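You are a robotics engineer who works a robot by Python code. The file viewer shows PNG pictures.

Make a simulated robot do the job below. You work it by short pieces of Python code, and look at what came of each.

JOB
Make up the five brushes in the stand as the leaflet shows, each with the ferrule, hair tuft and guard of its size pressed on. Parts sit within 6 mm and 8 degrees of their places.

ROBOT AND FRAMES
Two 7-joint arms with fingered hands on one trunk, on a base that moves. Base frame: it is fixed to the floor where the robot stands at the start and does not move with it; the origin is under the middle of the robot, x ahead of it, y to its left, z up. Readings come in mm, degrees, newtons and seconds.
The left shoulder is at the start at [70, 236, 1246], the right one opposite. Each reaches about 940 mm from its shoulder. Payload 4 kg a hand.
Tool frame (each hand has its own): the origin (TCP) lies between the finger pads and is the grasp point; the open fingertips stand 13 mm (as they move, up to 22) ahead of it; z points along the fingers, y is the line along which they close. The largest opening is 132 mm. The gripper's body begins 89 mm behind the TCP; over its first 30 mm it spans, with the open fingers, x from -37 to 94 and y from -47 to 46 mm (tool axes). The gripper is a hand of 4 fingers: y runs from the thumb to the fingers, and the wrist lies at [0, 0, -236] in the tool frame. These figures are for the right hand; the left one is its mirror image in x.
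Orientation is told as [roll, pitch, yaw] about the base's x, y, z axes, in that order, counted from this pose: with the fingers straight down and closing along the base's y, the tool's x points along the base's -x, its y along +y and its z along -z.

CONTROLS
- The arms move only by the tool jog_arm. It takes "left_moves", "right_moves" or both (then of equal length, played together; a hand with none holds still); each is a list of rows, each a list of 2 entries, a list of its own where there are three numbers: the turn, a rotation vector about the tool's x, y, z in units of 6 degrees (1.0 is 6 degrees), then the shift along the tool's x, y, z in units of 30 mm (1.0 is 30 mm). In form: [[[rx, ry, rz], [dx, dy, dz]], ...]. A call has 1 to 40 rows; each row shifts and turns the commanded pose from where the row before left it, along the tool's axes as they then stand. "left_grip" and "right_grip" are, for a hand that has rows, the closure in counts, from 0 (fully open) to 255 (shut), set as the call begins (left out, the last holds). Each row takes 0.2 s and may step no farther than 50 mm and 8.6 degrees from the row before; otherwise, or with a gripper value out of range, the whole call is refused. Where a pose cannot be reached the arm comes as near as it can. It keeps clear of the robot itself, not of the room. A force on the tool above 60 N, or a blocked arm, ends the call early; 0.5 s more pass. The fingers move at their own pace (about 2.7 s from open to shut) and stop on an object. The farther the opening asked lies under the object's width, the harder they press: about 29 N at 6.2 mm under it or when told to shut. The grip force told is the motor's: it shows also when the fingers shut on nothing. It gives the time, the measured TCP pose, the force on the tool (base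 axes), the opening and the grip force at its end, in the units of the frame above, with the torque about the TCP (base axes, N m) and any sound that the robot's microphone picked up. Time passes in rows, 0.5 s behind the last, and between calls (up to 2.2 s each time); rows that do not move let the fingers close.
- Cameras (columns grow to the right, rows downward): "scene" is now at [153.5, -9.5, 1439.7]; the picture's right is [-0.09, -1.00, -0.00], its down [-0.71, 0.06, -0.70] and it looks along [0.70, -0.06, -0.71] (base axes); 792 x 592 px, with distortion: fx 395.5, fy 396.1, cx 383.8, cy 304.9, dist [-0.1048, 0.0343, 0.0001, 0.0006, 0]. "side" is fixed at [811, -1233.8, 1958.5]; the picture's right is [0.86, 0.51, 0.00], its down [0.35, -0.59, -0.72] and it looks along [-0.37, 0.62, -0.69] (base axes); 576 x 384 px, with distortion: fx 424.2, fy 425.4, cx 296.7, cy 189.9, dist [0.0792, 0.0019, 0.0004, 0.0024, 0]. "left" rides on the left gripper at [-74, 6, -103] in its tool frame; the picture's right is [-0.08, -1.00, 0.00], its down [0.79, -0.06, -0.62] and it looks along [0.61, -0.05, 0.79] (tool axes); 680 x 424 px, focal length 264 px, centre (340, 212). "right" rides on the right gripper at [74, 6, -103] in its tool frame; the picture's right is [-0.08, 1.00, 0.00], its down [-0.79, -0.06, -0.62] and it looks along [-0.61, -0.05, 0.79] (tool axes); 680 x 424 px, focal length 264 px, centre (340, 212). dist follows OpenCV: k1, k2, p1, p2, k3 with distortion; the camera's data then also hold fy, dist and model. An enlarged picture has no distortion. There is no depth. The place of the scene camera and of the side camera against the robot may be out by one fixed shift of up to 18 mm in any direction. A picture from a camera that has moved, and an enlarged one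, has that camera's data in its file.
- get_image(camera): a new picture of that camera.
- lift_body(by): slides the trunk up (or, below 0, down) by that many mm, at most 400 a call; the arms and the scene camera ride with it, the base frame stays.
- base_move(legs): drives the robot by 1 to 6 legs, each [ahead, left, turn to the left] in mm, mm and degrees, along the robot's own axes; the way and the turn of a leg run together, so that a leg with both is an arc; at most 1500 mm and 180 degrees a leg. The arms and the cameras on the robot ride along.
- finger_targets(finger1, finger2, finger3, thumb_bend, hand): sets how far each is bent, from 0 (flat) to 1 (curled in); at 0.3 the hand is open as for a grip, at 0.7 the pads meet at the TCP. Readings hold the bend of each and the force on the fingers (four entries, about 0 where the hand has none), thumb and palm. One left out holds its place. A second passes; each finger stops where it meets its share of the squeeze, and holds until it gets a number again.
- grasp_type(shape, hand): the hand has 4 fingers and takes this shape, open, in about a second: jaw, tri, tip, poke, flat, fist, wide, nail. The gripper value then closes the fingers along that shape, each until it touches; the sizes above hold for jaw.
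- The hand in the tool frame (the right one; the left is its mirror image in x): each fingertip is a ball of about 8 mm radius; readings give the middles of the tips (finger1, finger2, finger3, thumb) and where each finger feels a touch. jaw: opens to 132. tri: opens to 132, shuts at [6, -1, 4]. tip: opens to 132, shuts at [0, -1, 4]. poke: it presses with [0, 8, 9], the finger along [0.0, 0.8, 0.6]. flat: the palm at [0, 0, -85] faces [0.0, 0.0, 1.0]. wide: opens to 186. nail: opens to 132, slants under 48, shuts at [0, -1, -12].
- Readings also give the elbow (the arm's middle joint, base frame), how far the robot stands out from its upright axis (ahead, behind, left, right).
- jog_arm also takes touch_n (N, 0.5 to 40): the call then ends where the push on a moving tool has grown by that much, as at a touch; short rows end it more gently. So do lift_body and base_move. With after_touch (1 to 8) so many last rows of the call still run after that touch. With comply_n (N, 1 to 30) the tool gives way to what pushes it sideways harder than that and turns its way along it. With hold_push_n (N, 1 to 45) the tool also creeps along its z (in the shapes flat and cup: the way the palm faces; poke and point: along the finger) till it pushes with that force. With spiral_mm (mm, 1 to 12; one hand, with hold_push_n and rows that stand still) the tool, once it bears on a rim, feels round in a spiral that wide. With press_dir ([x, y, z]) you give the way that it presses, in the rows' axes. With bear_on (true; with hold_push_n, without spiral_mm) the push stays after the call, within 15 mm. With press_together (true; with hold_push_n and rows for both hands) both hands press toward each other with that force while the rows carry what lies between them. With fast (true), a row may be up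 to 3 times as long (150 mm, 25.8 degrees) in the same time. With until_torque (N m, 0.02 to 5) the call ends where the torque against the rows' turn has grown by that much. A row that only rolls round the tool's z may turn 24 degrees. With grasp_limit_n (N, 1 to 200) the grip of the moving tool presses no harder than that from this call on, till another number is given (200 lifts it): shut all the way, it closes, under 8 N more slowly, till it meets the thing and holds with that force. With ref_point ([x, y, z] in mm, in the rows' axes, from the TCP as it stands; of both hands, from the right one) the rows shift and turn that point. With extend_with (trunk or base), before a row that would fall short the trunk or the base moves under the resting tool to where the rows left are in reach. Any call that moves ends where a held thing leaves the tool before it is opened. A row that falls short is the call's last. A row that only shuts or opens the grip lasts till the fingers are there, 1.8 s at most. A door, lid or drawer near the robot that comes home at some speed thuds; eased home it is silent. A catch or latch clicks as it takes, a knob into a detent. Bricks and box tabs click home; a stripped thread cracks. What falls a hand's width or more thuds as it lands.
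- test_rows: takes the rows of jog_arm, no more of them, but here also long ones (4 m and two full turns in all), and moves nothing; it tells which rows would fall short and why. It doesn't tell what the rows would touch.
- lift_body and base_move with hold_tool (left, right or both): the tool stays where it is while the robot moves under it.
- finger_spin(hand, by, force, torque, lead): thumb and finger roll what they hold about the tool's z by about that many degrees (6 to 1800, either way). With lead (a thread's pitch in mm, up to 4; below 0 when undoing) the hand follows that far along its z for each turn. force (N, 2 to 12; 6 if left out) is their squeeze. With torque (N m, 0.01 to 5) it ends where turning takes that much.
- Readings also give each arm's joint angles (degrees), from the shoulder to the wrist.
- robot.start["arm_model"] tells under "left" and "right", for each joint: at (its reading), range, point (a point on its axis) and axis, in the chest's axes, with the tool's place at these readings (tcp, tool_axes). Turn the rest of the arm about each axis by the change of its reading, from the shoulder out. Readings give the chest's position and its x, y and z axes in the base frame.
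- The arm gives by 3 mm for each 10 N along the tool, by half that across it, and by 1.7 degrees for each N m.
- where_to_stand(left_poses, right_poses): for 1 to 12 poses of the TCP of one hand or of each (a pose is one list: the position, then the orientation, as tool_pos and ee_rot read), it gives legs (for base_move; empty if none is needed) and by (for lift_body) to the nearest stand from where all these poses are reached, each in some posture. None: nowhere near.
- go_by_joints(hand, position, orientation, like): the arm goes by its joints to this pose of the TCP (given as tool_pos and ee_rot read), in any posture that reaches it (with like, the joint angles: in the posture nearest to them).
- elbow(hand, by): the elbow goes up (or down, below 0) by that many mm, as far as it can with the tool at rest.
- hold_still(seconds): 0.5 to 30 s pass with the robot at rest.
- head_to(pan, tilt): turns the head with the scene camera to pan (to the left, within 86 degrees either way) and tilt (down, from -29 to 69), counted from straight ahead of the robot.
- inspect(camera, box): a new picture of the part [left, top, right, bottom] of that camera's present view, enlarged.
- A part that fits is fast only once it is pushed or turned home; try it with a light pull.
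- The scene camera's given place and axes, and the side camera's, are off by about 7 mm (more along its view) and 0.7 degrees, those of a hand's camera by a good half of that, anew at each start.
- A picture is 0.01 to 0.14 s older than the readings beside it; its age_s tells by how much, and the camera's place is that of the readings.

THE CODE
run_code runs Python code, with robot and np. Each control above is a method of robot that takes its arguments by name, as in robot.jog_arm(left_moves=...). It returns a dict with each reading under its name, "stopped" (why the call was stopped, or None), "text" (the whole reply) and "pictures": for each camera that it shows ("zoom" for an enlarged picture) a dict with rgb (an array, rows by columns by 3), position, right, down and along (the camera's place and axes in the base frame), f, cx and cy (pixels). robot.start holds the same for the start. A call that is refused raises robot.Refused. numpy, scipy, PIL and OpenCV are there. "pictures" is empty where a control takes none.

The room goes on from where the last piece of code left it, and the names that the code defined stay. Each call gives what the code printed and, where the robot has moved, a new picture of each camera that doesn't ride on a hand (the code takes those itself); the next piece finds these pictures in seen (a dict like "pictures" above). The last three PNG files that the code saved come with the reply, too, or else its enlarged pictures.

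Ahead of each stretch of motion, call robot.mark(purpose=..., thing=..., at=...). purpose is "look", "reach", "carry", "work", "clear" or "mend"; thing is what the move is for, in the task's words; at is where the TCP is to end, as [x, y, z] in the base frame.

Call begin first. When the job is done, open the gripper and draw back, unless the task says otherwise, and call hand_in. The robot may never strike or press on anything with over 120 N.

Request:
begin()

```text
The code runs in /workdir/runs/start0.
t: 0.0
left_tool_pos: [460.9, 150.4, 1141.7]
left_ee_rot: [0.0, 0.1, 0.0]
left_contact_force: [-0.7, 0.1, -0.2]
left_ft_torque: [-0.01, -0.04, 0.01]
left_finger_gap: 131.9
left_finger_force: 0.0
left_shape: jaw
left_bend: [0.3, 0.3, 0.3, 0.3]
left_finger forces: [0.0, 0.1, 0.1, 0.0, 0.0, 0.1]
left_fingertips: [[-22.5, 74.0, 5.0], [0.5, 74.2, 4.8], [22.8, 73.7, 5.4], [0.6, -75.7, 4.3]]
left_joint angles: [135.5, 32.2, -110.5, 112.3, -80.9, 36.8, -103.9]
left_elbow: [293.3, 394.9, 1459.7]
right_tool_pos: [500.5, -318.7, 1112.5]
right_ee_rot: [0.0, 0.1, 0.0]
right_contact_force: [0.4, 0.4, 0.0]
right_ft_torque: [0.02, 0.01, -0.02]
right_finger_gap: 131.8
right_finger_force: 0.0
right_shape: jaw
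right_bend: [0.3, 0.3, 0.3, 0.3]
right_finger forces: [0.0, 0.1, 0.0, 0.0, 0.0, 0.0]
right_fingertips: [[22.3, 73.1, 5.1], [0.0, 73.7, 4.8], [-22.5, 73.6, 5.0], [1.0, -75.2, 4.6]]
right_joint angles: [-26.5, 143.7, 28.4, 108.2, -62.0, 39.8, 54.8]
right_elbow: [225.7, -429.2, 1490.4]
trunk travel left (down, up): [-725.0, 215.0]
robot x, y, heading: [-1.0, -1.1, 0.1]
stands out: [562.0, 288.0, 469.0, 513.0]
chest position: [4.7, -0.8, 1246.2]
chest axes: [[1.0, 0.0, -0.0032], [0.0, 1.0, 0.0004], [0.0032, -0.0004, 1.0]]
head pan, tilt: [-5.1, 45.4]
at 0 s; pictures: scene, side
```

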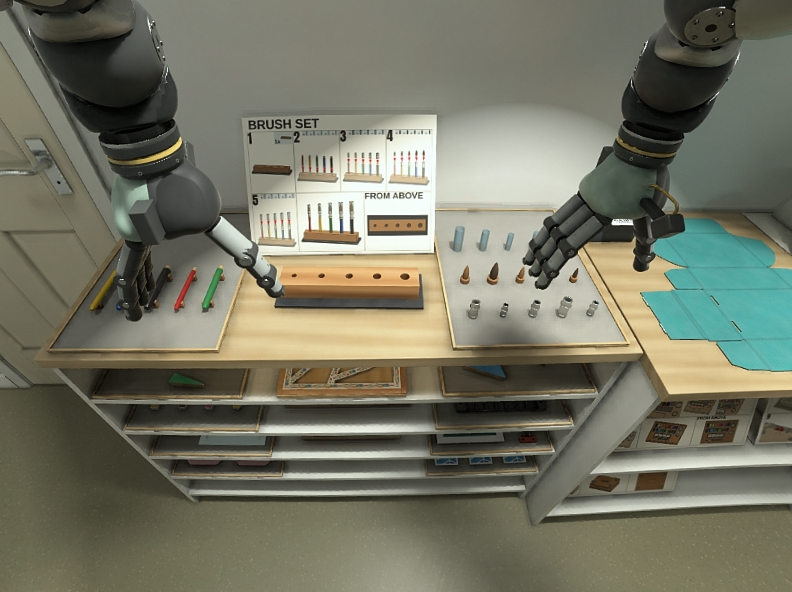

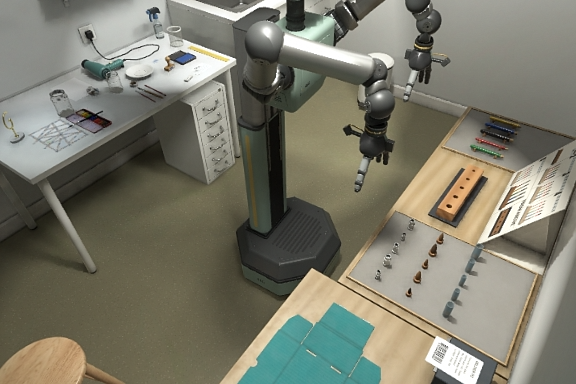

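```python
from PIL import Image
import cv2, os
print(robot.start.keys())
def sv(p,name): Image.fromarray(p['rgb']).save(name)
r=robot.inspect(camera='scene',box=[235,105,445,260]); sv(r['pictures']['zoom'],'leaf.png')
print({k:v for k,v in r['pictures']['zoom'].items() if k!='rgb'}, r['pictures']['zoom']['rgb'].shape)
r=robot.inspect(camera='scene',box=[430,205,630,355]); sv(r['pictures']['zoom'],'parts.png')
r=robot.inspect(camera='scene',box=[60,225,260,360]); sv(r['pictures']['zoom'],'handles.png')
print(robot.start['arm_model'])
```

```text
dict_keys(['stopped', 'text', 't', 'left_tool_pos', 'left_ee_rot', 'left_contact_force', 'left_ft_torque', 'left_finger_gap', 'left_finger_force', 'left_shape', 'left_bend', 'left_finger forces', 'left_fingertips', 'left_joint angles', 'left_elbow', 'right_tool_pos', 'right_ee_rot', 'right_contact_force', 'right_ft_torque', 'right_finger_gap', 'right_finger_force', 'right_shape', 'right_bend', 'right_finger forces', 'right_fingertips', 'right_joint angles', 'right_elbow', 'trunk travel left (down, up)', 'robot x, y, heading', 'stands out', 'chest position', 'chest axes', 'head pan, tilt', 'pictures', 'arm_model'])
{'position': array([ 153.5,   -9.5, 1439.7]), 'right': array([-8.94e-02, -9.96e-01, -1.00e-04]), 'down': array([-0.7117,  0.064 , -0.6995]), 'along': array([ 0.6967, -0.0624, -0.7146]), 'f': 1427.4, 'cx': 562.0, 'cy': 749.7, 'age_s': 0.032} (588, 792, 3)
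{'left': {'at': [135.54, 32.18, -110.46, 112.28, -80.9, 36.84, -103.87], 'range': [[-66.0, 170.0], [-23.0, 147.0], [-147.0, 147.0], [2.0, 144.0], [-84.0, 84.0], [-115.0, 115.0], [-172.0, 172.0]], 'point': [[66.0, 162.8, 0.4], [66.0, 236.0, 0.4], [127.6, 291.6, 63.5], [290.0, 396.2, 214.4], [406.7, 140.1, 198.4], [452.8, 151.4, 135.9], [453.0, 151.4, 80.9]], 'axis': [[0.0, -1.0, 0.0004], [-0.716, 0.0003, 0.6981], [-0.5908, -0.5329, -0.6058], [0.5409, 0.2955, -0.7875], [-0.7737, -0.1925, -0.6036], [-0.2402, 0.9707, -0.0016], [-0.0053, 0.0003, 1.0]], 'slides': [False, False, False, False, False, False, False], 'tcp': [454.0, 151.3, -100.5], 'tool_axes': [[-1.0, -0.0005, -0.0053], [-0.0005, 1.0, -0.0003], [0.0053, -0.0003, -1.0]]}, 'right': {'at': [-26.52, 143.74, 28.39, 108.16, -61.99, 39.79, 54.84], 'range': [[-66.0, 170.0], [-23.0, 147.0], [-147.0, 147.0], [2.0, 144.0], [-84.0, 84.0], [-115.0, 115.0], [-172.0, 172.0]], 'point': [[66.0, -161.7, 0.6], [66.0, -235.0, 0.6], [103.3, -296.6, 75.9], [218.9, -428.3, 247.3], [450.4, -288.5, 167.6], [491.8, -317.5, 107.5], [492.1, -317.5, 52.5]], 'axis': [[0.0, -1.0, 0.0004], [-0.8962, 0.0002, 0.4437], [0.3578, -0.5911, 0.7229], [-0.1952, 0.7097, 0.677], [0.6246, -0.4422, 0.6437], [0.5758, 0.8176, 0.0029], [0.0057, -0.0005, -1.0]], 'slides': [False, False, False, False, False, False, False], 'tcp': [493.1, -317.6, -128.8], 'tool_axes': [[-1.0, 0.0001, -0.0057], [0.0001, 1.0, -0.0005], [0.0057, -0.0005, -1.0]]}}
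at 0 s; pictures: leaf.png, parts.png, handles.png
```

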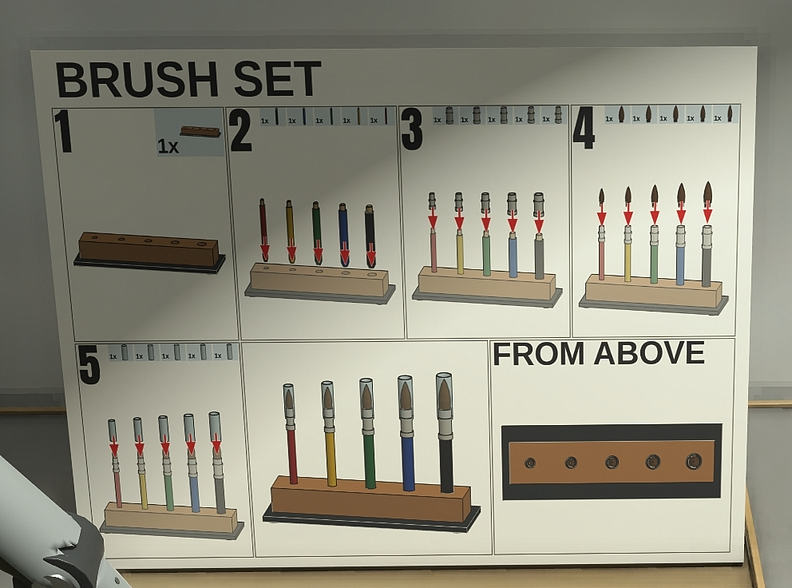

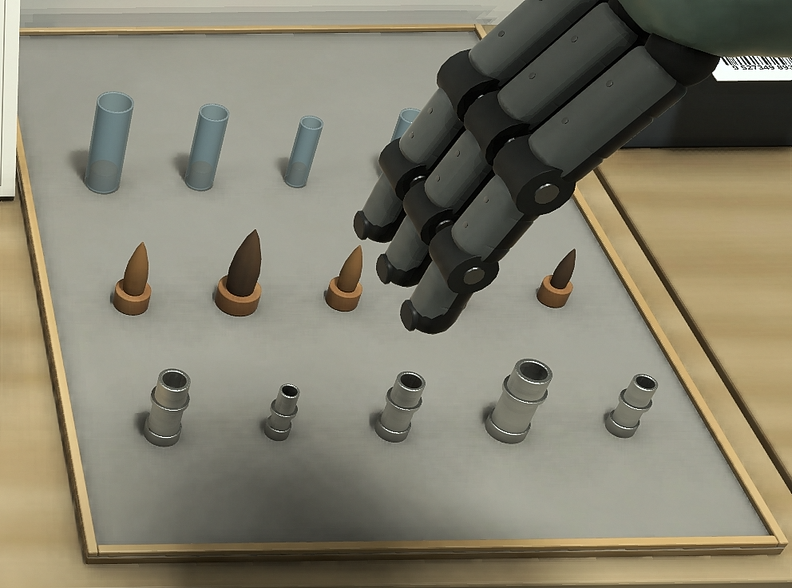

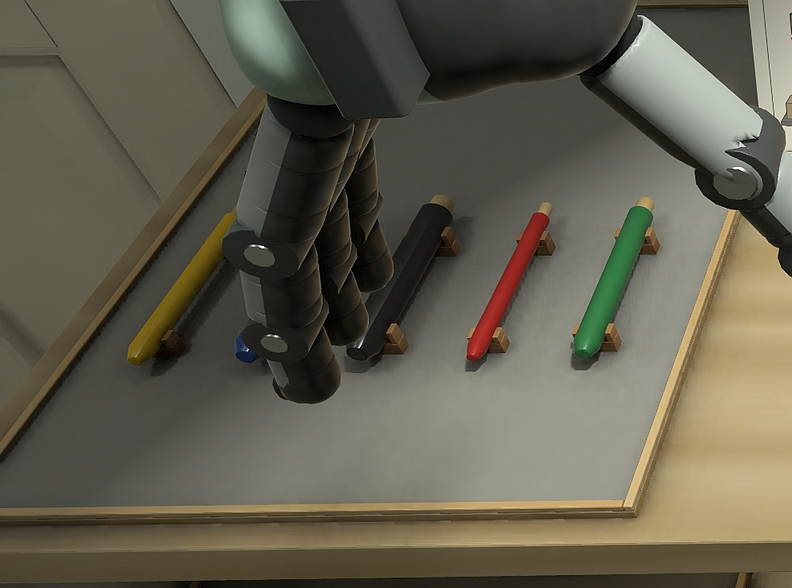

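```python
def zoom(cam,box,name):
    r=robot.inspect(camera=cam,box=box); p=r['pictures']['zoom']; sv(p,name); return p
zoom('scene',[290,125,440,195],'a.png')
zoom('scene',[245,185,375,255],'b.png')
Zs=zoom('scene',[265,235,435,330],'c.png')
```

```text
at 0 s; pictures: a.png, b.png, c.png
```

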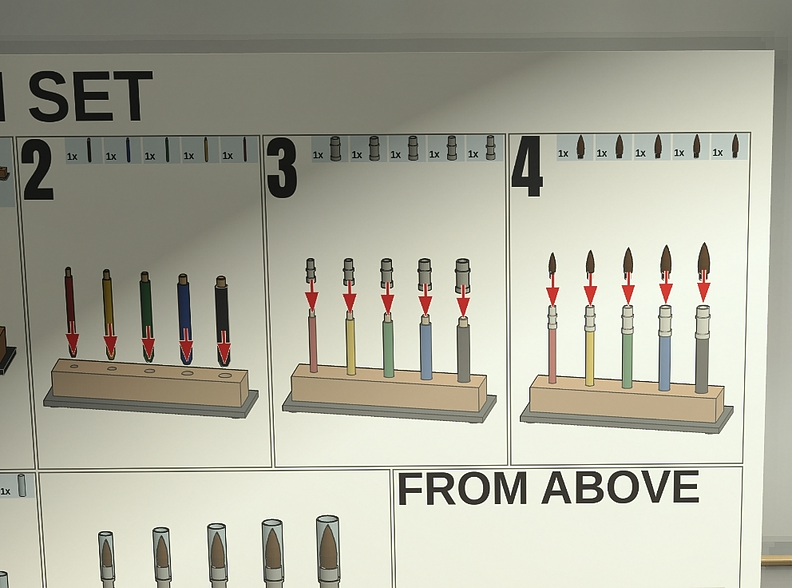

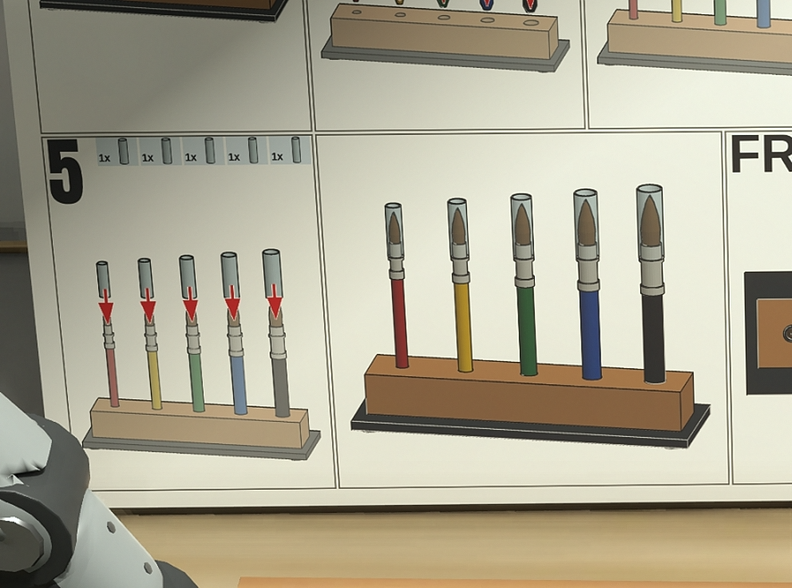

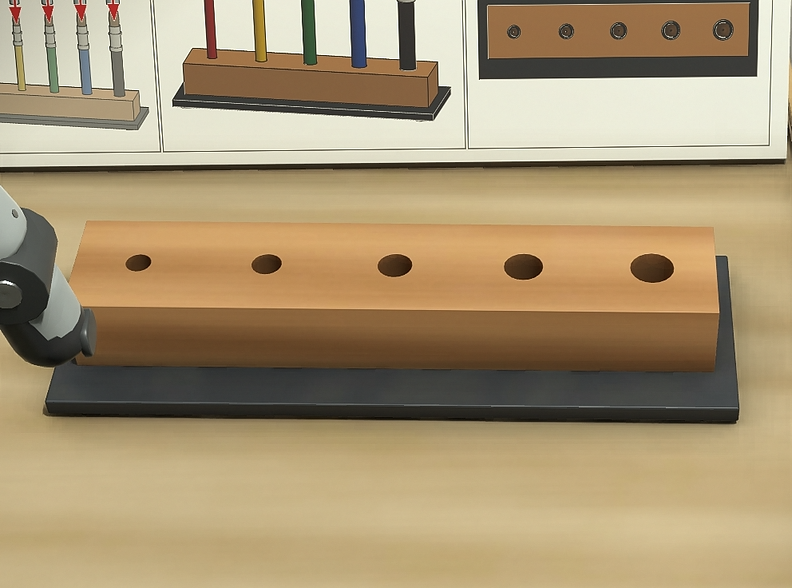

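```python
L0=robot.get_image(camera='left')['pictures']['left']; sv(L0,'l.png')
R0=robot.get_image(camera='right')['pictures']['right']; sv(R0,'r.png')
Zd=zoom('side',[345,190,545,340],'c.png')
for p in (L0,R0): print({k:v for k,v in p.items() if k!='rgb'})
```

```text
{'position': array([ 536.3,  155.5, 1243.9]), 'right': array([ 0.0774, -0.997 , -0.0018]), 'down': array([-0.7844, -0.0621,  0.6172]), 'along': array([-0.6154, -0.0463, -0.7869]), 'f': 263.8, 'cx': 340.0, 'cy': 212.0, 'age_s': 0.039}
{'position': array([ 425.2, -312.7, 1215.3]), 'right': array([7.640e-02, 9.971e-01, 1.000e-04]), 'down': array([ 0.7865, -0.0603,  0.6146]), 'along': array([ 0.6129, -0.0469, -0.7888]), 'f': 263.8, 'cx': 340.0, 'cy': 212.0, 'age_s': 0.029}
at 0 s; pictures: l.png, r.png, c.png
```

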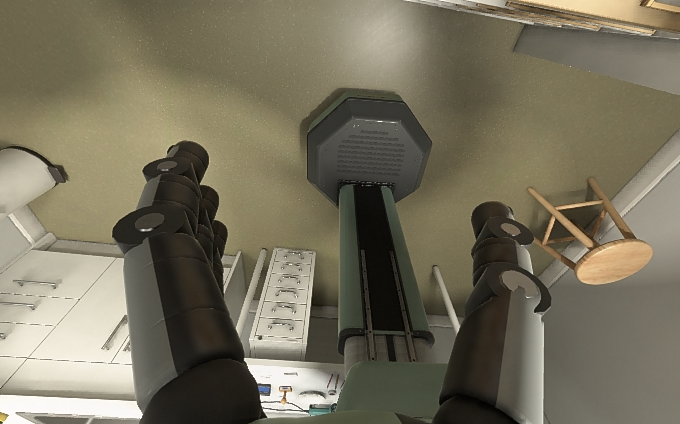

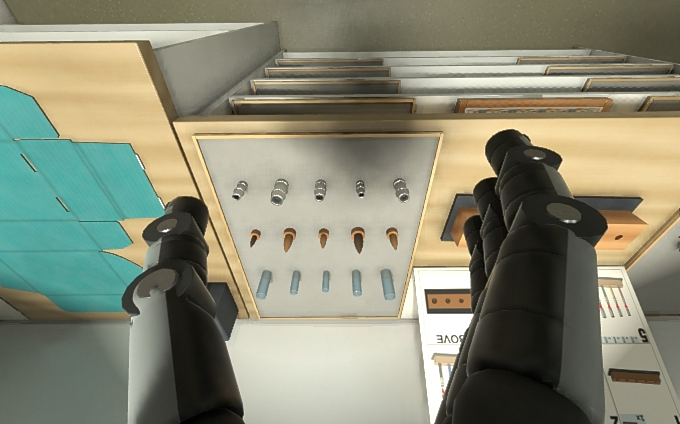

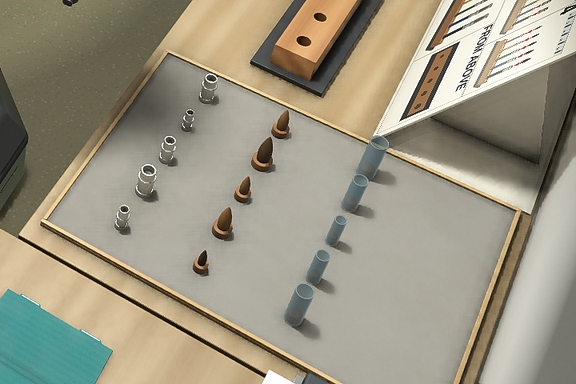

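```python
Z={}
Z['r_parts']=zoom('right',[215,165,435,310],'a.png')
Z['d_stand']=zoom('side',[415,150,505,240],'b.png')
Z['d_handles']=zoom('side',[445,105,545,172],'c.png')
for k in Z: print(k,Z[k]['rgb'].shape,{a:v for a,v in Z[k].items() if a!='rgb'})
```

```text
r_parts (424, 680, 3) {'position': array([ 425.2, -312.7, 1215.3]), 'right': array([7.640e-02, 9.971e-01, 1.000e-04]), 'down': array([ 0.7865, -0.0603,  0.6146]), 'along': array([ 0.6129, -0.0469, -0.7888]), 'f': 771.3, 'cx': 383.9, 'cy': 137.4, 'age_s': 0.029}
d_stand (384, 576, 3) {'position': array([  811. , -1233.8,  1958.5]), 'right': array([0.8586, 0.5126, 0.    ]), 'down': array([ 0.3537, -0.5924, -0.7239]), 'along': array([-0.3711,  0.6215, -0.6899]), 'f': 1829.8, 'cx': -404.6, 'cy': 170.3, 'age_s': 0.03}
d_handles (384, 576, 3) {'position': array([  811. , -1233.8,  1958.5]), 'right': array([0.8586, 0.5126, 0.    ]), 'down': array([ 0.3537, -0.5924, -0.7239]), 'along': array([-0.3711,  0.6215, -0.6899]), 'f': 2464.2, 'cx': -836.7, 'cy': 484.9, 'age_s': 0.03}
at 0 s; pictures: a.png, b.png, c.png
```

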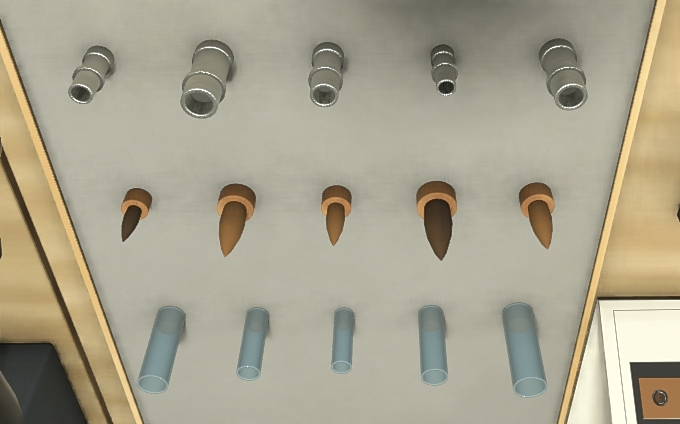

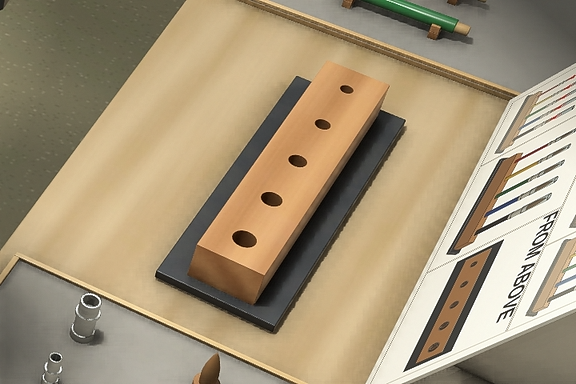

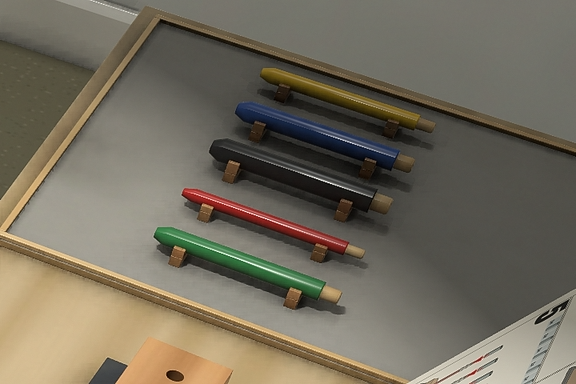

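```python
Z['s_stand']=Zs
Z['s_parts']=zoom('scene',[445,215,610,335],'a.png')
Z['s_handles']=zoom('scene',[85,240,235,335],'b.png')
Z['d_parts']=zoom('side',[362,208,502,322],'c.png')
def ray(p,u,v):
    d=p['along']+p['right']*(u-p['cx'])/p['f']+p['down']*(v-p['cy'])/p['f']
    return np.array(p['position'],float), d/np.linalg.norm(d)
def proj(p,X):
    d=np.asarray(X,float)-p['position']; z=d@p['along']
    return np.stack([p['cx']+p['f']*(d@p['right'])/z, p['cy']+p['f']*(d@p['down'])/z],-1)
def tri(rays):
    A=np.zeros((3,3));b=np.zeros(3)
    for o,d in rays:
        M=np.eye(3)-np.outer(d,d);A+=M;b+=M@o
    X=np.linalg.solve(A,b)
    return X,[round(float(np.linalg.norm(np.cross(X-o,d))),1) for o,d in rays]
def onz(p,u,v,z):
    o,d=ray(p,u,v); return o+d*(z-o[2])/d[2]
np.set_printoptions(precision=1,suppress=True,linewidth=160)
sh=[(138.5,262.5),(266,264),(395,265),(523.5,266.5),(652,268)]
dh=[(346.5,89.5),(323,124.5),(298,161),(272,199),(245.5,239)]
for a,b in zip(sh,dh): print(tri([ray(Z['s_stand'],*a),ray(Z['d_stand'],*b)]))
```

```text
(array([756.6, 116.5, 922.1]), [1.0, 1.0])
(array([751.1,  61.9, 921.5]), [0.8, 0.8])
(array([745.4,   6.7, 921.4]), [0.6, 0.6])
(array([739.6, -48.3, 921.1]), [0.4, 0.4])
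(array([ 734.4, -103.1,  920.5]), [0.4, 0.4])
at 0 s; pictures: a.png, b.png, c.png
```

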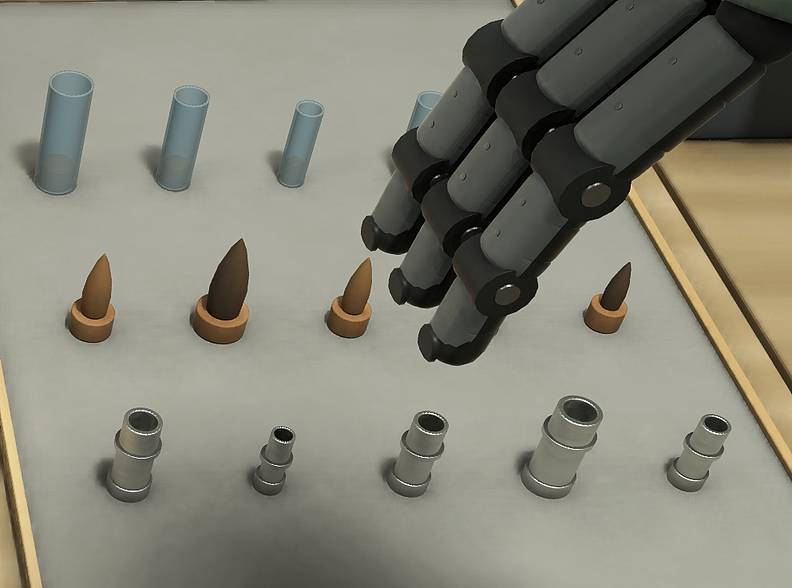

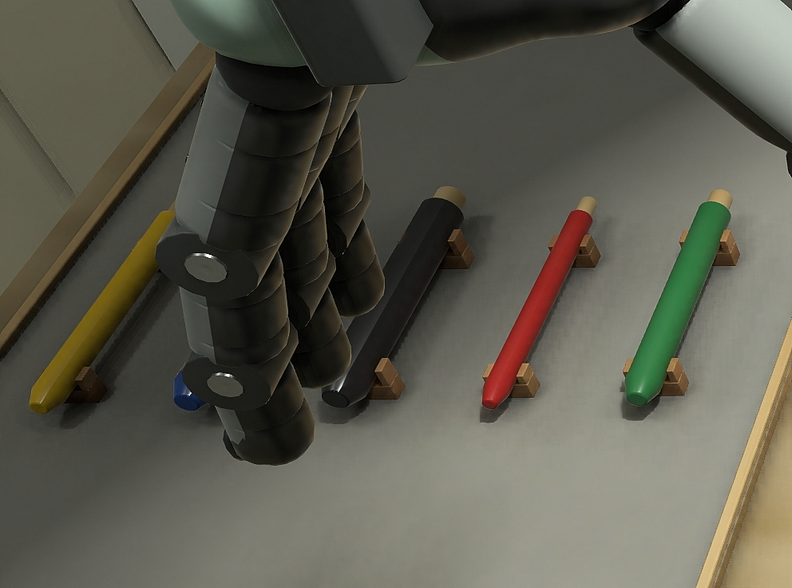

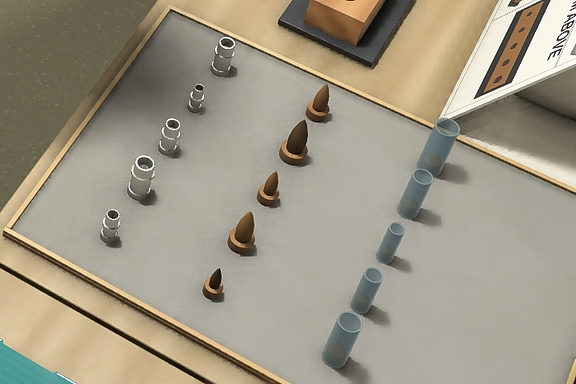

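```python
from scipy.optimize import least_squares
from scipy.spatial.transform import Rotation as Rot
obs=[]
def add(k,names,pts):
    for n,p in zip(names,pts):
        if p is not None: obs.append((k,n,p))
N=lambda s:[s+str(i) for i in range(5)]
add('s_stand',N('H'),sh); add('d_stand',N('H'),dh)
add('s_parts',N('F'),[(143.5,419.5),(283.5,435),(431,421.5),(580,409),(715.5,423.5)])
add('d_parts',N('F'),[(226.5,43.5),(199,88),(173,124),(145.5,162.5),(112.5,214.5)])
add('r_parts',N('F'),[(571,96),(446.5,87),(324,95),(200.5,102),(81,93)])
add('s_parts',N('T'),[(105,253),(243,238),(369.5,257),None,(629.5,261.5)])
add('d_parts',N('T'),[(326,84),(305,119.5),(276,171),(251.5,211),(220,268)])
add('r_parts',N('T'),[(549,249.5),(441.5,261),(333.5,246),(225.5,257),(123,242)])
add('s_parts',N('G'),[(71,83),(191,96),(310,108),None,None])
add('d_parts',N('G'),[(447.5,127.5),(422.5,176.5),(397,228),(373.5,274.5),(350,321.5)])
add('r_parts',N('G'),[(530,386),(434,377),(341.5,366.5),(248.5,372.5),(153,383.5)])
add('s_handles',N('B'),[(38,407),(187,402),(335,398),(490,404),(636,399)])
add('d_handles',N('B'),[(261,73),(236,108),(210,146),(182,192),(155,233)])
add('s_handles',N('E'),[None,None,(451,195),(589,201),(721,196)])
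add('d_handles',N('E'),[None,None,(390,206),(364,254),(339,297)])
add('s_stand',['c0','c1','c2','c3','c4','c5'],[(86.5,221),(713,227),(720,312),(739,408),(728,256.5),(46,402.5)])
add('d_stand',['c0','c1','c2','c3','c4','c5'],[(390,85),(265.5,275.5),(196,245.5),(155,271),(274,325.5),(297,76)])
def corr(p,c):
    # c: 3 shift (camera axes), 3 rot (camera axes, deg)
    A=np.stack([p['right'],p['down'],p['along']],1)
    U,S,Vt=np.linalg.svd(A);A=U@Vt
    B=A@Rot.from_rotvec(np.radians(c[3:6])).as_matrix()
    q=dict(p);q['position']=p['position']+A@c[:3];q['right'],q['down'],q['along']=B.T
    return q
names=sorted({o[1] for o in obs})
X0={n:tri([ray(Z[k],*p) for k,m,p in obs if m==n])[0] for n in names}
cams='sdr'
sig={'s':[9,9,11,.6,.6,.6],'d':[9,9,11,.6,.6,.6],'r':[2.5,2.5,3.5,.35,.35,.35]}
def res(x):
    C={c:x[6*i:6*i+6] for i,c in enumerate(cams)}
    X={n:x[18+3*i:21+3*i] for i,n in enumerate(names)}
    Q={k:corr(Z[k],C[k[0]]) for k in {o[0] for o in obs}}
    r=[(proj(Q[k],X[n])-p)/(2.0 if n[0] in 'BE' else 0.8) for k,n,p in obs]
    r+=[C[c]/sig[c] for c in cams]
    r.append(np.array([X['H%d'%i][2]-X['H0'][2] for i in range(1,5)]+[X[n][2]-X['H0'][2] for n in('c0','c1','c2')])/0.2)
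    r.append(np.array([X[n][2]-X['c3'][2] for n in('c4','c5')])/0.2)
    return np.concatenate(r)
x0=np.concatenate([np.zeros(18)]+[X0[n] for n in names])
s=least_squares(res,x0)
print(s.cost,len(s.fun)); print(s.x[:18].reshape(3,6).round(2).tolist())
X={n:s.x[18+3*i:21+3*i] for i,n in enumerate(names)}
C={c:s.x[6*i:6*i+6] for i,c in enumerate(cams)}
for n in names: print(n,X[n],X0[n])
```

```text
16.797000511921908 187
[[7.53, 8.4, -5.06, -0.22, 0.1, -0.04], [-2.75, 3.78, 0.92, -0.18, -0.28, 0.19], [0.83, 0.89, 0.09, -0.09, 0.13, 0.18]]
B0 [715.1 524.9 886.1] [721.5 528.1 899.4]
B1 [710.1 464.5 888.6] [716.5 468.2 901.8]
B2 [705.7 405.3 889.9] [712.  409.4 902.8]
B3 [701.9 346.  885. ] [708.2 350.7 897.9]
B4 [698.1 287.5 886.3] [704.3 292.5 898.8]
E2 [832.4 397.8 888.7] [838.5 403.  901.4]
E3 [828.1 338.3 884.4] [834.2 343.9 896.9]
E4 [823.5 278.7 886.6] [829.6 284.7 898.8]
F0 [ 646.3 -237.2  910.7] [ 650.5 -231.6  915.7]
F1 [ 641.8 -296.6  901.4] [ 645.8 -290.9  907.2]
F2 [ 637.7 -356.1  908. ] [ 641.3 -350.   914.3]
F3 [ 633.1 -415.1  914.3] [ 636.8 -408.6  920.6]
F4 [ 629.1 -475.1  904.8] [ 632.3 -468.   911.6]
G0 [ 855.1 -251.9  930.1] [ 860.5 -245.8  933.8]
G1 [ 850.5 -311.5  922.4] [ 855.4 -305.6  926.7]
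G2 [ 846.  -370.9  914.7] [ 850.6 -364.9  919.2]
G3 [ 841.7 -430.3  918.5] [ 843.3 -426.4  922.6]
G4 [ 837.7 -489.7  926. ] [ 839.  -485.6  930.4]
H0 [750.7 109.5 910.6] [756.6 116.5 922.1]
H1 [745.   54.4 910.6] [751.1  61.9 921.5]
H2 [739.4  -1.3 910.6] [745.4   6.7 921.4]
H3 [733.5 -56.7 910.6] [739.6 -48.3 921.1]
H4 [ 727.9 -112.1  910.6] [ 734.4 -103.1  920.5]
T0 [ 744.9 -243.9  916.8] [ 749.9 -238.1  920.8]
T1 [ 741.1 -303.9  924.4] [ 745.9 -297.9  929. ]
T2 [ 736.8 -363.3  912.5] [ 741.  -357.3  917.6]
T3 [ 733.  -422.4  920.4] [ 734.1 -418.3  925.6]
T4 [ 728.7 -482.3  908. ] [ 732.3 -475.5  913.7]
c0 [781.1 134.5 910.6] [787.1 141.5 921.9]
c1 [ 752.7 -142.6  910.6] [ 759.3 -133.5  919.9]
c2 [ 697.2 -137.3  910.6] [ 703.5 -128.5  920. ]
c3 [ 674.4 -144.4  874.9] [ 680.6 -135.6  884.9]
c4 [ 772.2 -154.8  874.9] [ 778.6 -145.7  884.8]
c5 [704.8 151.5 874.8] [711.6 158.3 886.3]
at 0 s; pictures: none, as the robot has not moved
```

```python
S0=robot.start['pictures']['scene']; D0=robot.start['pictures']['side']
print({k:v for k,v in S0.items() if k!='rgb'})
def rayd(p,u,v):
    if 'dist' in p:
        K=np.array([[p['f'],0,p['cx']],[0,p.get('fy',p['f']),p['cy']],[0,0,1]])
        x,y=cv2.undistortPoints(np.array([[[u,v]]],float),K,np.array(p['dist'],float))[0,0]
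        d=p['along']+p['right']*x+p['down']*y
        return np.array(p['position'],float),d/np.linalg.norm(d)
    return ray(p,u,v)
def onz(p,u,v,z):
    o,d=rayd(p,u,v); return o+d*(z-o[2])/d[2]
Sc=corr(S0,C['s']); Dc=corr(D0,C['d'])
print('edge',onz(Sc,36,361,866),onz(Sc,642,353,866), 'shelf bottom',onz(Sc,190,501,0),onz(Sc,525,497,0))
print('leaf bottom',onz(Sc,255,254,866),onz(Sc,435,254,866))
Z['d_leaf']=zoom('side',[456,120,576,290],'a.png')
Z['s_rest']=zoom('scene',[120,235,252,334],'b.png')
Z['s_hand']=zoom('scene',[500,130,700,300],'c.png')
```

```text
{'position': array([ 153.5,   -9.5, 1439.7]), 'right': array([-0.1, -1. , -0. ]), 'down': array([-0.7,  0.1, -0.7]), 'along': array([ 0.7, -0.1, -0.7]), 'f': 395.5, 'cx': 383.8, 'cy': 304.9, 'fy': 396.1, 'dist': array([-0.1,  0. ,  0. ,  0. ,  0. ]), 'model': 'radial', 'age_s': 0.032}
edge [607.9 598.  866. ] [ 528.3 -537.5  866. ] shelf bottom [634.8 624.5   0. ] [ 549.5 -555.4    0. ]
leaf bottom [887.5 217.6 866. ] [ 848.7 -199.7  866. ]
at 0 s; pictures: a.png, b.png, c.png
```

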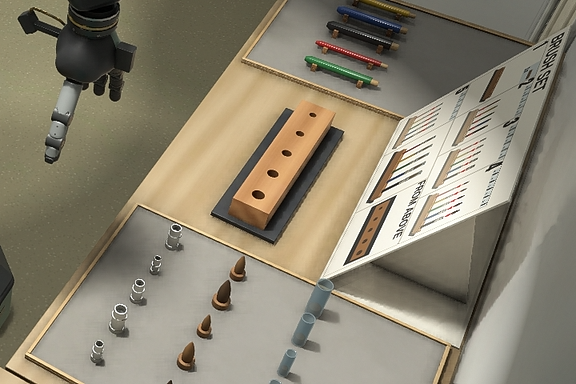

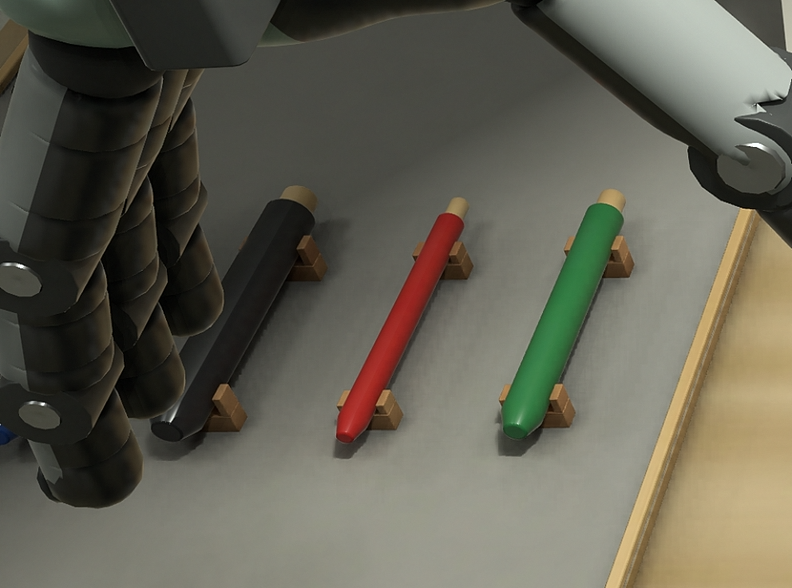

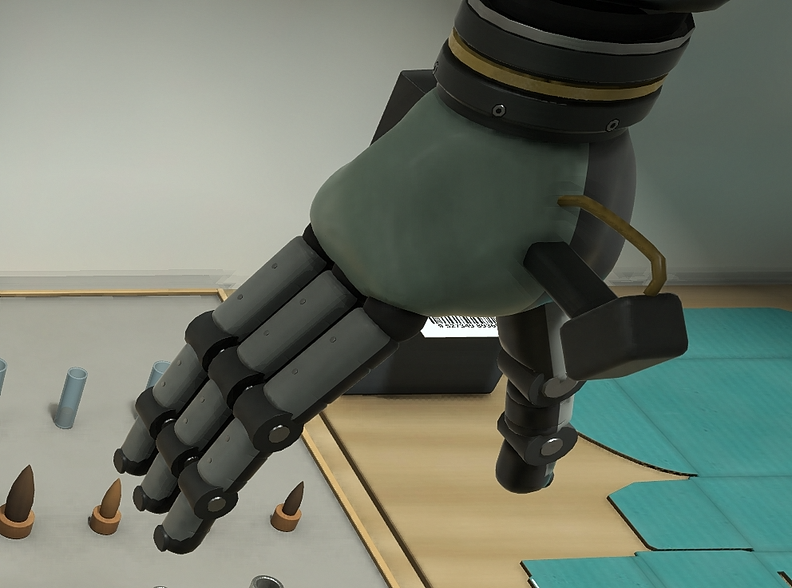

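```python
Z['d_rh']=zoom('side',[310,95,450,195],'a.png')
Z['d_lh']=zoom('side',[370,25,470,110],'b.png')
Z['s_lh']=zoom('scene',[70,120,300,330],'c.png')
```

```text
at 0 s; pictures: a.png, b.png, c.png
```

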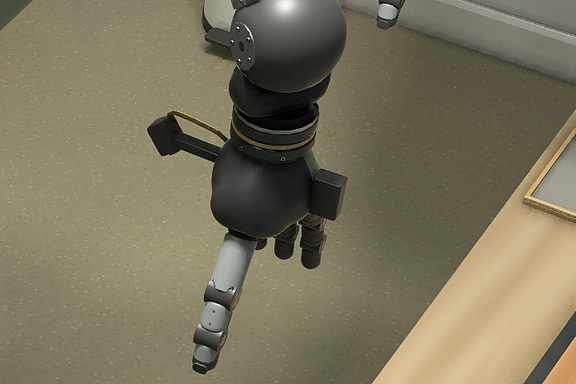

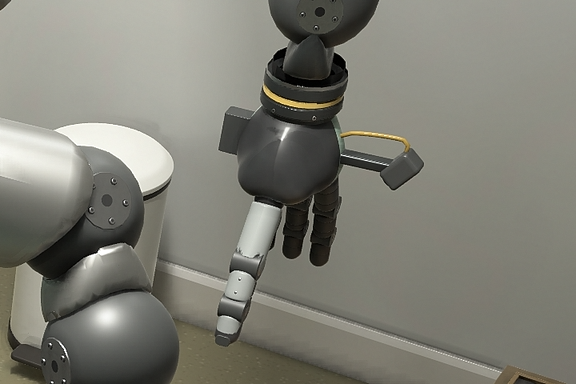

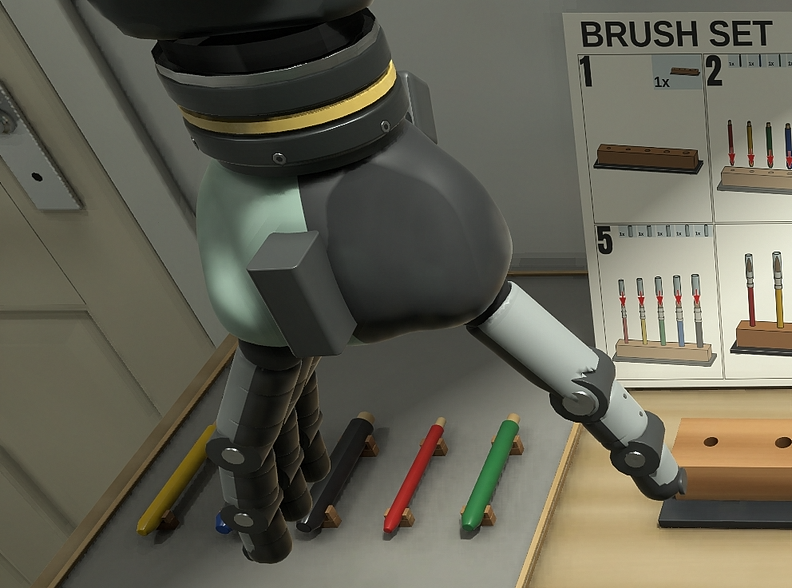

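```python
print('box', [ (lambda o,d:o+d*(140-o[1])/d[1])(*ray(corr(Z['d_lh'],C['d']),*uv))-np.array([460.9,150.4,1141.7]) for uv in [(218,148),(227,112)]])
AM=robot.start['arm_model']
RD=np.diag([-1.,1,-1])
def Rm(rpy): return Rot.from_euler('xyz',rpy,degrees=True).as_matrix()@RD
def rpy(R): return Rot.from_matrix(R@RD.T).as_euler('xyz',degrees=True)
def Rz(a): return Rot.from_euler('z',a,degrees=True).as_matrix()
def Ry(a): return Rot.from_euler('y',a,degrees=True).as_matrix()
def Rx(a): return Rot.from_euler('x',a,degrees=True).as_matrix()
def fk(h,q,full=False):
    m=AM[h];R=np.eye(3);t=np.zeros(3);pts=[]
    for i in range(7):
        a=np.array(m['axis'][i]);a/=np.linalg.norm(a);p=np.array(m['point'][i])
        pts.append(R@p+t)
        Ri=Rot.from_rotvec(a*np.radians(q[i]-m['at'][i])).as_matrix()
        t=R@(p-Ri@p)+t;R=R@Ri
    out=(R@np.array(m['tcp'])+t,R@np.array(m['tool_axes']).T)
    return out+(np.array(pts),) if full else out
def ik(h,P,R,chest,q0,w=0.02):
    rg=np.array(AM[h]['range'])
    def f(q):
        p,r=fk(h,q)
        return np.concatenate([p+chest-P,Rot.from_matrix(r@R.T).as_rotvec()*300,w*(q-q0),0.3*np.maximum(0,rg[:,0]+12-q),0.3*np.maximum(0,q-rg[:,1]+12)])
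    s=least_squares(f,np.clip(q0,rg[:,0]+.1,rg[:,1]-.1),bounds=(rg[:,0],rg[:,1]))
    return s.x,np.linalg.norm(s.fun[:6])
st=robot.start
LP=[([765,402,890],Rz(-4)@RD),([765,402,1000],Rz(-4)@RD),([700,200,1010],Rz(-6)@Ry(-45)@RD),([728,-112,1000],Rz(-15)@Ry(-90)@RD),([728,-112,945],Rz(-15)@Ry(-90)@RD),([750,110,945],Rz(-6)@Ry(-90)@RD),([700,300,1010],Rz(-6)@Ry(-45)@RD),([775,520,890],Rz(-4)@RD),([760,284,890],Rz(-4)@RD)]
for dx,dz in [(150,0),(180,-60),(200,0)]:
    ch=np.array([4.7+dx,-.8,1246+dz]); q=np.array(AM['left']['at'])
    print(dx,dz)
    for P,R in LP:
        q,e=ik('left',np.array(P),R,ch,q); print('  ',P,q,round(e,1),fk('left',q,True)[2][3]+ch)
```

```text
box [array([-48.5, -10.4, 111.8]), array([-46.6, -10.4, 141.3])]
150 0
   [765, 402, 890] [ 107.1   39.4 -135.1   71.1  -61.5   23.1 -151.7] 0.0 [ 496.9  438.7 1309.1]
   [765, 402, 1000] [ 118.9   39.  -135.1   72.   -72.2   28.9 -155.3] 0.0 [ 479.7  436.5 1364.9]
   [700, 200, 1010] [ 113.9   52.6 -118.1  135.1  -59.1  -38.6 -111.2] 0.1 [ 439.5  494.2 1328.1]
   [728, -112, 1000] [  91.7   -4.1 -125.3  105.   -43.9  -97.  -101.1] 0.0 [ 565.8  185.1 1239.4]
   [728, -112, 945] [  88.4   -9.8 -133.8   98.   -41.1  -97.   -95.8] 0.0 [ 558.4  153.5 1216.2]
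   [750, 110, 945] [  88.4   14.8 -137.2  110.9  -66.  -107.7  -69.6] 0.1 [ 561.3  303.5 1215. ]
   [700, 300, 1010] [ 112.9   76.  -116.9  133.5  -50.8  -32.2 -139. ] 0.0 [ 328.8  565.4 1276.9]
   [775, 520, 890] [ 102.8   39.3 -141.3   49.7  -60.9   34.5 -169. ] 0.4 [ 500.1  440.3 1285.5]
   [760, 284, 890] [ 105.6   32.6 -128.1   79.5  -63.2   18.2 -137.3] 0.0 [ 520.2  401.8 1311. ]
180 -60
   [765, 402, 890] [ 116.9   44.7 -135.    81.6  -67.6   22.2 -150.2] 0.0 [ 494.6  463.8 1285.9]
   [765, 402, 1000] [ 129.4   41.2 -138.2   79.6  -76.2   31.6 -154.1] 0.1 [ 477.7  448.2 1343.7]
   [700, 200, 1010] [ 122.    53.7 -111.5  142.1  -70.7  -29.1 -100.5] 0.2 [ 450.9  497.8 1298.6]
   [728, -112, 1000] [  86.3    4.2 -109.2  114.7  -51.5 -102.1 -111.7] 0.0 [ 598.  231. 1155.]
   [728, -112, 945] [  86.    -1.1 -119.   108.9  -49.9 -103.  -103.2] 0.0 [ 595.7  201.  1148.3]
   [750, 110, 945] [  96.7   20.7 -136.   125.4  -51.6 -107.7  -87.7] 0.1 [ 583.6  337.8 1204. ]
   [700, 300, 1010] [ 120.3   78.7 -109.1  140.1  -65.5  -24.4 -129. ] 0.2 [ 339.8  570.  1226.8]
   [775, 520, 890] [ 113.8   46.2 -139.6   62.   -68.8   29.  -169.9] 0.4 [ 493.4  472.  1268. ]
   [760, 284, 890] [ 113.4   37.6 -126.    89.7  -69.    18.6 -134.4] 0.0 [ 524.5  427.1 1285.8]
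200 0
   [765, 402, 890] [ 111.3   47.6 -135.    85.4  -62.3   16.5 -147.8] 0.0 [ 512.1  476.6 1317.6]
   [765, 402, 1000] [ 124.6   47.1 -135.5   86.9  -72.7   23.7 -149.8] 0.0 [ 491.   474.7 1371.8]
   [700, 200, 1010] [ 105.2   55.2 -106.1  144.   -73.2  -41.8 -101. ] 1.8 [ 488.2  503.1 1297.3]
   [728, -112, 1000] [  87.6   -2.1 -123.3  111.9  -36.4 -105.  -112.4] 0.1 [ 615.9  196.2 1215.8]
   [728, -112, 945] [  87.3   -9.1 -135.   105.5  -24.9 -104.2 -111.5] 0.0 [ 608.9  158.6 1209.2]
   [750, 110, 945] [  87.3   17.5 -138.4  119.3  -53.2 -114.1  -83.1] 0.3 [ 606.9  320.  1208.2]
   [700, 300, 1010] [ 111.3   82.7 -113.5  142.4  -55.6  -34.5 -136.8] 0.2 [ 342.7  576.1 1261.2]
   [775, 520, 890] [ 108.7   50.4 -137.9   67.2  -63.3   23.4 -166.7] 0.2 [ 503.2  489.3 1301.3]
   [760, 284, 890] [ 107.4   39.7 -126.2   93.   -64.6   12.1 -132.3] 0.0 [ 546.4  437.8 1314. ]
at 0 s; pictures: none, as the robot has not moved
```

```python
for yaw in (-4,41,86):
  RP=[([633,-415,900]),([646,-237,900]),([750,110,1020]),([750,110,1120]),([728,-112,1020]),([855,-252,915]),([838,-490,915]),([838,-490,1050]),([629,-475,900])]
  for dx,dz in [(170,0),(200,50)]:
    ch=np.array([4.7+dx,-.8,1246+dz]); q=np.array(AM['right']['at'])
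    print('yaw',yaw,dx,dz)
    for P in RP:
        q,e=ik('right',np.array(P),Rz(yaw)@RD,ch,q); print('  ',P,q,round(e,1),fk('right',q,True)[2][3]+ch)
```

```text
yaw -4 170 0
   [633, -415, 900] [-44.7 129.   15.8 110.  -48.2  14.   50.2] 0.0 [ 420.1 -500.4 1385.9]
   [646, -237, 900] [-60.5 142.8  41.7 115.  -54.3   9.6  74.9] 0.2 [ 503.8 -428.9 1369.6]
   [750, 110, 1020] [-66.  147.   73.2 111.5 -54.8  13.1  87.8] 193.9 [ 525.  -399.7 1364.4]
   [750, 110, 1120] [-66.  147.   85.  108.5 -65.   17.8  87.4] 190.7 [ 523.  -398.7 1370.4]
   [728, -112, 1020] [-66.  147.   71.7 102.7 -74.4  17.5  74. ] 46.5 [ 525.2 -399.9 1363.6]
   [855, -252, 915] [-66.  147.   44.7  82.9 -52.1  21.2  55.3] 67.5 [ 526.5 -406.4 1350.6]
   [838, -490, 915] [-66.  147.   17.8  60.8 -39.   42.1  40.4] 24.9 [ 523.4 -416.9 1340.9]
   [838, -490, 1050] [-66.  147.   43.1  41.8 -80.2  37.3   8.6] 20.1 [ 526.4 -407.  1349.9]
   [629, -475, 900] [-54.1 111.8  36.1 101.9 -68.2   8.5  33.2] 0.0 [ 373.8 -551.3 1312.4]
yaw -4 200 50
   [633, -415, 900] [-49.9 126.2  14.2 112.7 -44.2   6.7  50.1] 0.0 [ 451.5 -511.6 1410. ]
   [646, -237, 900] [-64.1 144.4  36.2 118.1 -47.4   2.5  77.3] 0.3 [ 545.3 -422.8 1402.7]
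   [750, 110, 1020] [-66.  147.   68.2 115.5 -50.5  10.4  89.9] 193.2 [ 555.6 -400.5 1411.8]
   [750, 110, 1120] [-66.  147.   80.4 112.9 -61.2  15.9  90.6] 181.9 [ 553.9 -399.  1418.1]
   [728, -112, 1020] [-66.  147.   64.9 108.8 -67.1  14.4  79.2] 41.7 [ 556.  -401.1 1410.1]
   [855, -252, 915] [-66.  147.   38.1  88.6 -44.3  18.4  60. ] 66.6 [ 556.1 -408.7 1397.8]
   [838, -490, 915] [-66.  147.   10.5  68.3 -27.4  37.8  48.8] 22.4 [ 551.9 -420.1 1389.1]
   [838, -490, 1050] [-61.2 147.   24.4  56.5 -59.7  45.9  26. ] 0.5 [ 545.5 -414.1 1416.2]
   [629, -475, 900] [-48.  116.5  15.2 106.4 -51.4   7.5  37.7] 0.0 [ 411.3 -542.9 1383.4]
yaw 41 170 0
   [633, -415, 900] [-43.  133.3  10.3 110.6 -42.2  15.6   7.5] 0.0 [ 427.9 -484.8 1403.3]
   [646, -237, 900] [-60.5 142.9  41.6 115.  -54.2   9.7  29.9] 0.2 [ 503.8 -428.7 1369.8]
   [750, 110, 1020] [-66.  147.   73.2 111.5 -54.8  13.1  42.8] 193.9 [ 525.  -399.7 1364.4]
   [750, 110, 1120] [-66.  147.   85.  108.5 -65.   17.8  42.4] 190.7 [ 523.  -398.7 1370.4]
   [728, -112, 1020] [-66.  147.   71.7 102.7 -74.4  17.5  29. ] 46.5 [ 525.2 -399.9 1363.6]
   [855, -252, 915] [-66.  147.   44.7  82.9 -52.1  21.2  10.3] 67.5 [ 526.5 -406.4 1350.6]
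   [838, -490, 915] [-66.  147.   17.8  60.8 -39.   42.1  -4.6] 24.9 [ 523.4 -416.9 1340.9]
   [838, -490, 1050] [-66.  147.   43.1  41.8 -80.2  37.3 -36.4] 20.1 [ 526.4 -407.  1349.9]
   [629, -475, 900] [-54.1 111.8  36.1 101.9 -68.2   8.5 -11.8] 0.0 [ 373.8 -551.3 1312.4]
yaw 41 200 50
   [633, -415, 900] [-48.4 130.5   9.  113.1 -38.6   8.1   7.2] 0.0 [ 462.2 -496.8 1426.4]
   [646, -237, 900] [-64.1 144.5  36.1 118.1 -47.4   2.5  32.4] 0.3 [ 545.3 -422.6 1402.9]
   [750, 110, 1020] [-66.  147.   68.2 115.5 -50.5  10.3  44.9] 193.2 [ 555.6 -400.5 1411.8]
   [750, 110, 1120] [-66.  147.   80.4 112.9 -61.2  15.9  45.6] 181.9 [ 553.9 -399.  1418.1]
   [728, -112, 1020] [-66.  147.   64.9 108.8 -67.1  14.4  34.2] 41.7 [ 556.  -401.1 1410.1]
   [855, -252, 915] [-66.  147.   38.1  88.6 -44.3  18.4  15. ] 66.6 [ 556.1 -408.7 1397.8]
   [838, -490, 915] [-66.  147.   10.5  68.3 -27.4  37.8   3.8] 22.4 [ 551.9 -420.1 1389.1]
   [838, -490, 1050] [-61.2 147.   24.4  56.5 -59.7  45.9 -19. ] 0.5 [ 545.5 -414.1 1416.2]
   [629, -475, 900] [-48.  116.5  15.2 106.4 -51.4   7.5  -7.3] 0.0 [ 411.3 -542.9 1383.5]
yaw 86 170 0
   [633, -415, 900] [-42.5 135.1   8.2 110.8 -39.7  16.2 -36.5] 0.0 [ 431.3 -477.8 1409.9]
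   [646, -237, 900] [-60.4 142.9  41.6 115.  -54.2   9.7 -15.1] 0.2 [ 503.8 -428.6 1369.9]
   [750, 110, 1020] [-66.  147.   73.2 111.5 -54.8  13.1  -2.2] 193.9 [ 525.  -399.7 1364.4]
   [750, 110, 1120] [-66.  147.   85.  108.5 -65.   17.8  -2.6] 190.7 [ 523.  -398.7 1370.4]
   [728, -112, 1020] [-66.  147.   71.7 102.7 -74.4  17.5 -16. ] 46.5 [ 525.2 -399.9 1363.6]
   [855, -252, 915] [-66.  147.   44.7  82.9 -52.1  21.2 -34.7] 67.5 [ 526.5 -406.4 1350.6]
   [838, -490, 915] [-66.  147.   17.8  60.8 -39.   42.1 -49.6] 24.8 [ 523.4 -416.9 1340.9]
   [838, -490, 1050] [-66.  147.   43.1  41.8 -80.2  37.3 -81.4] 20.1 [ 526.4 -407.  1349.9]
   [629, -475, 900] [-54.1 111.8  36.1 101.9 -68.2   8.4 -56.8] 0.0 [ 373.8 -551.3 1312.4]
yaw 86 200 50
   [633, -415, 900] [-47.5 135.    4.3 113.5 -32.7   9.3 -35.5] 0.0 [ 473.6 -479.6 1441.4]
   [646, -237, 900] [-64.1 144.5  36.  118.2 -47.3   2.6 -12.6] 0.3 [ 545.4 -422.4 1403.1]
   [750, 110, 1020] [-66.  147.   68.2 115.5 -50.5  10.4  -0.1] 193.2 [ 555.6 -400.5 1411.8]
   [750, 110, 1120] [-66.  147.   80.4 112.9 -61.2  15.9   0.6] 181.9 [ 553.9 -399.  1418.1]
   [728, -112, 1020] [-66.  147.   64.9 108.8 -67.1  14.4 -10.8] 41.7 [ 556.  -401.1 1410.1]
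   [855, -252, 915] [-66.  147.   38.1  88.6 -44.3  18.4 -30. ] 66.6 [ 556.1 -408.7 1397.8]
   [838, -490, 915] [-66.  147.   10.5  68.3 -27.4  37.8 -41.2] 22.4 [ 551.9 -420.1 1389.1]
   [838, -490, 1050] [-61.2 147.   24.3  56.5 -59.7  45.9 -63.9] 0.5 [ 545.4 -414.1 1416.3]
   [629, -475, 900] [-47.9 116.5  15.2 106.4 -51.3   7.5 -52.3] 0.0 [ 411.3 -542.8 1383.6]
at 0 s; pictures: none, as the robot has not moved
```

```python
rng=np.random.default_rng(0)
rg=np.array(AM['right']['range'])
ch=np.array([4.7+170,-.8,1246])
sol=[]
for i in range(25):
    q0=rng.uniform(rg[:,0],rg[:,1])
    q,e=ik('right',np.array([750,110,1030]),Rz(86)@RD,ch,q0,w=0.003)
    if e<1: print(q,round(e,1),fk('right',q,True)[2][3]+ch)
print(robot.where_to_stand(right_poses=[[750,110,1030,0,0,86],[728,-112,1030,0,0,86],[855,-252,915,0,0,86],[838,-490,915,0,0,86],[629,-475,900,0,0,86]],left_poses=[[775,520,890,0,0,-4],[728,-112,945,0,-90,-10],[750,110,945,0,-90,-6]])['text'])
```

```text
[ 114.7  -18.3 -121.2   53.2  -72.2   42.   -14.4] 0.3 [ 539.  -101.2 1367.1]
[ 114.7  -18.3 -121.2   53.2  -72.2   42.   -14.4] 0.3 [ 539.  -101.2 1367.2]
[ 114.7  -18.3 -121.2   53.2  -72.1   42.   -14.4] 0.3 [ 539.  -101.2 1367.2]
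legs: [[225.0, 75.0, 0.0]]
by: -100.0
at 0 s; pictures: scene, side
```

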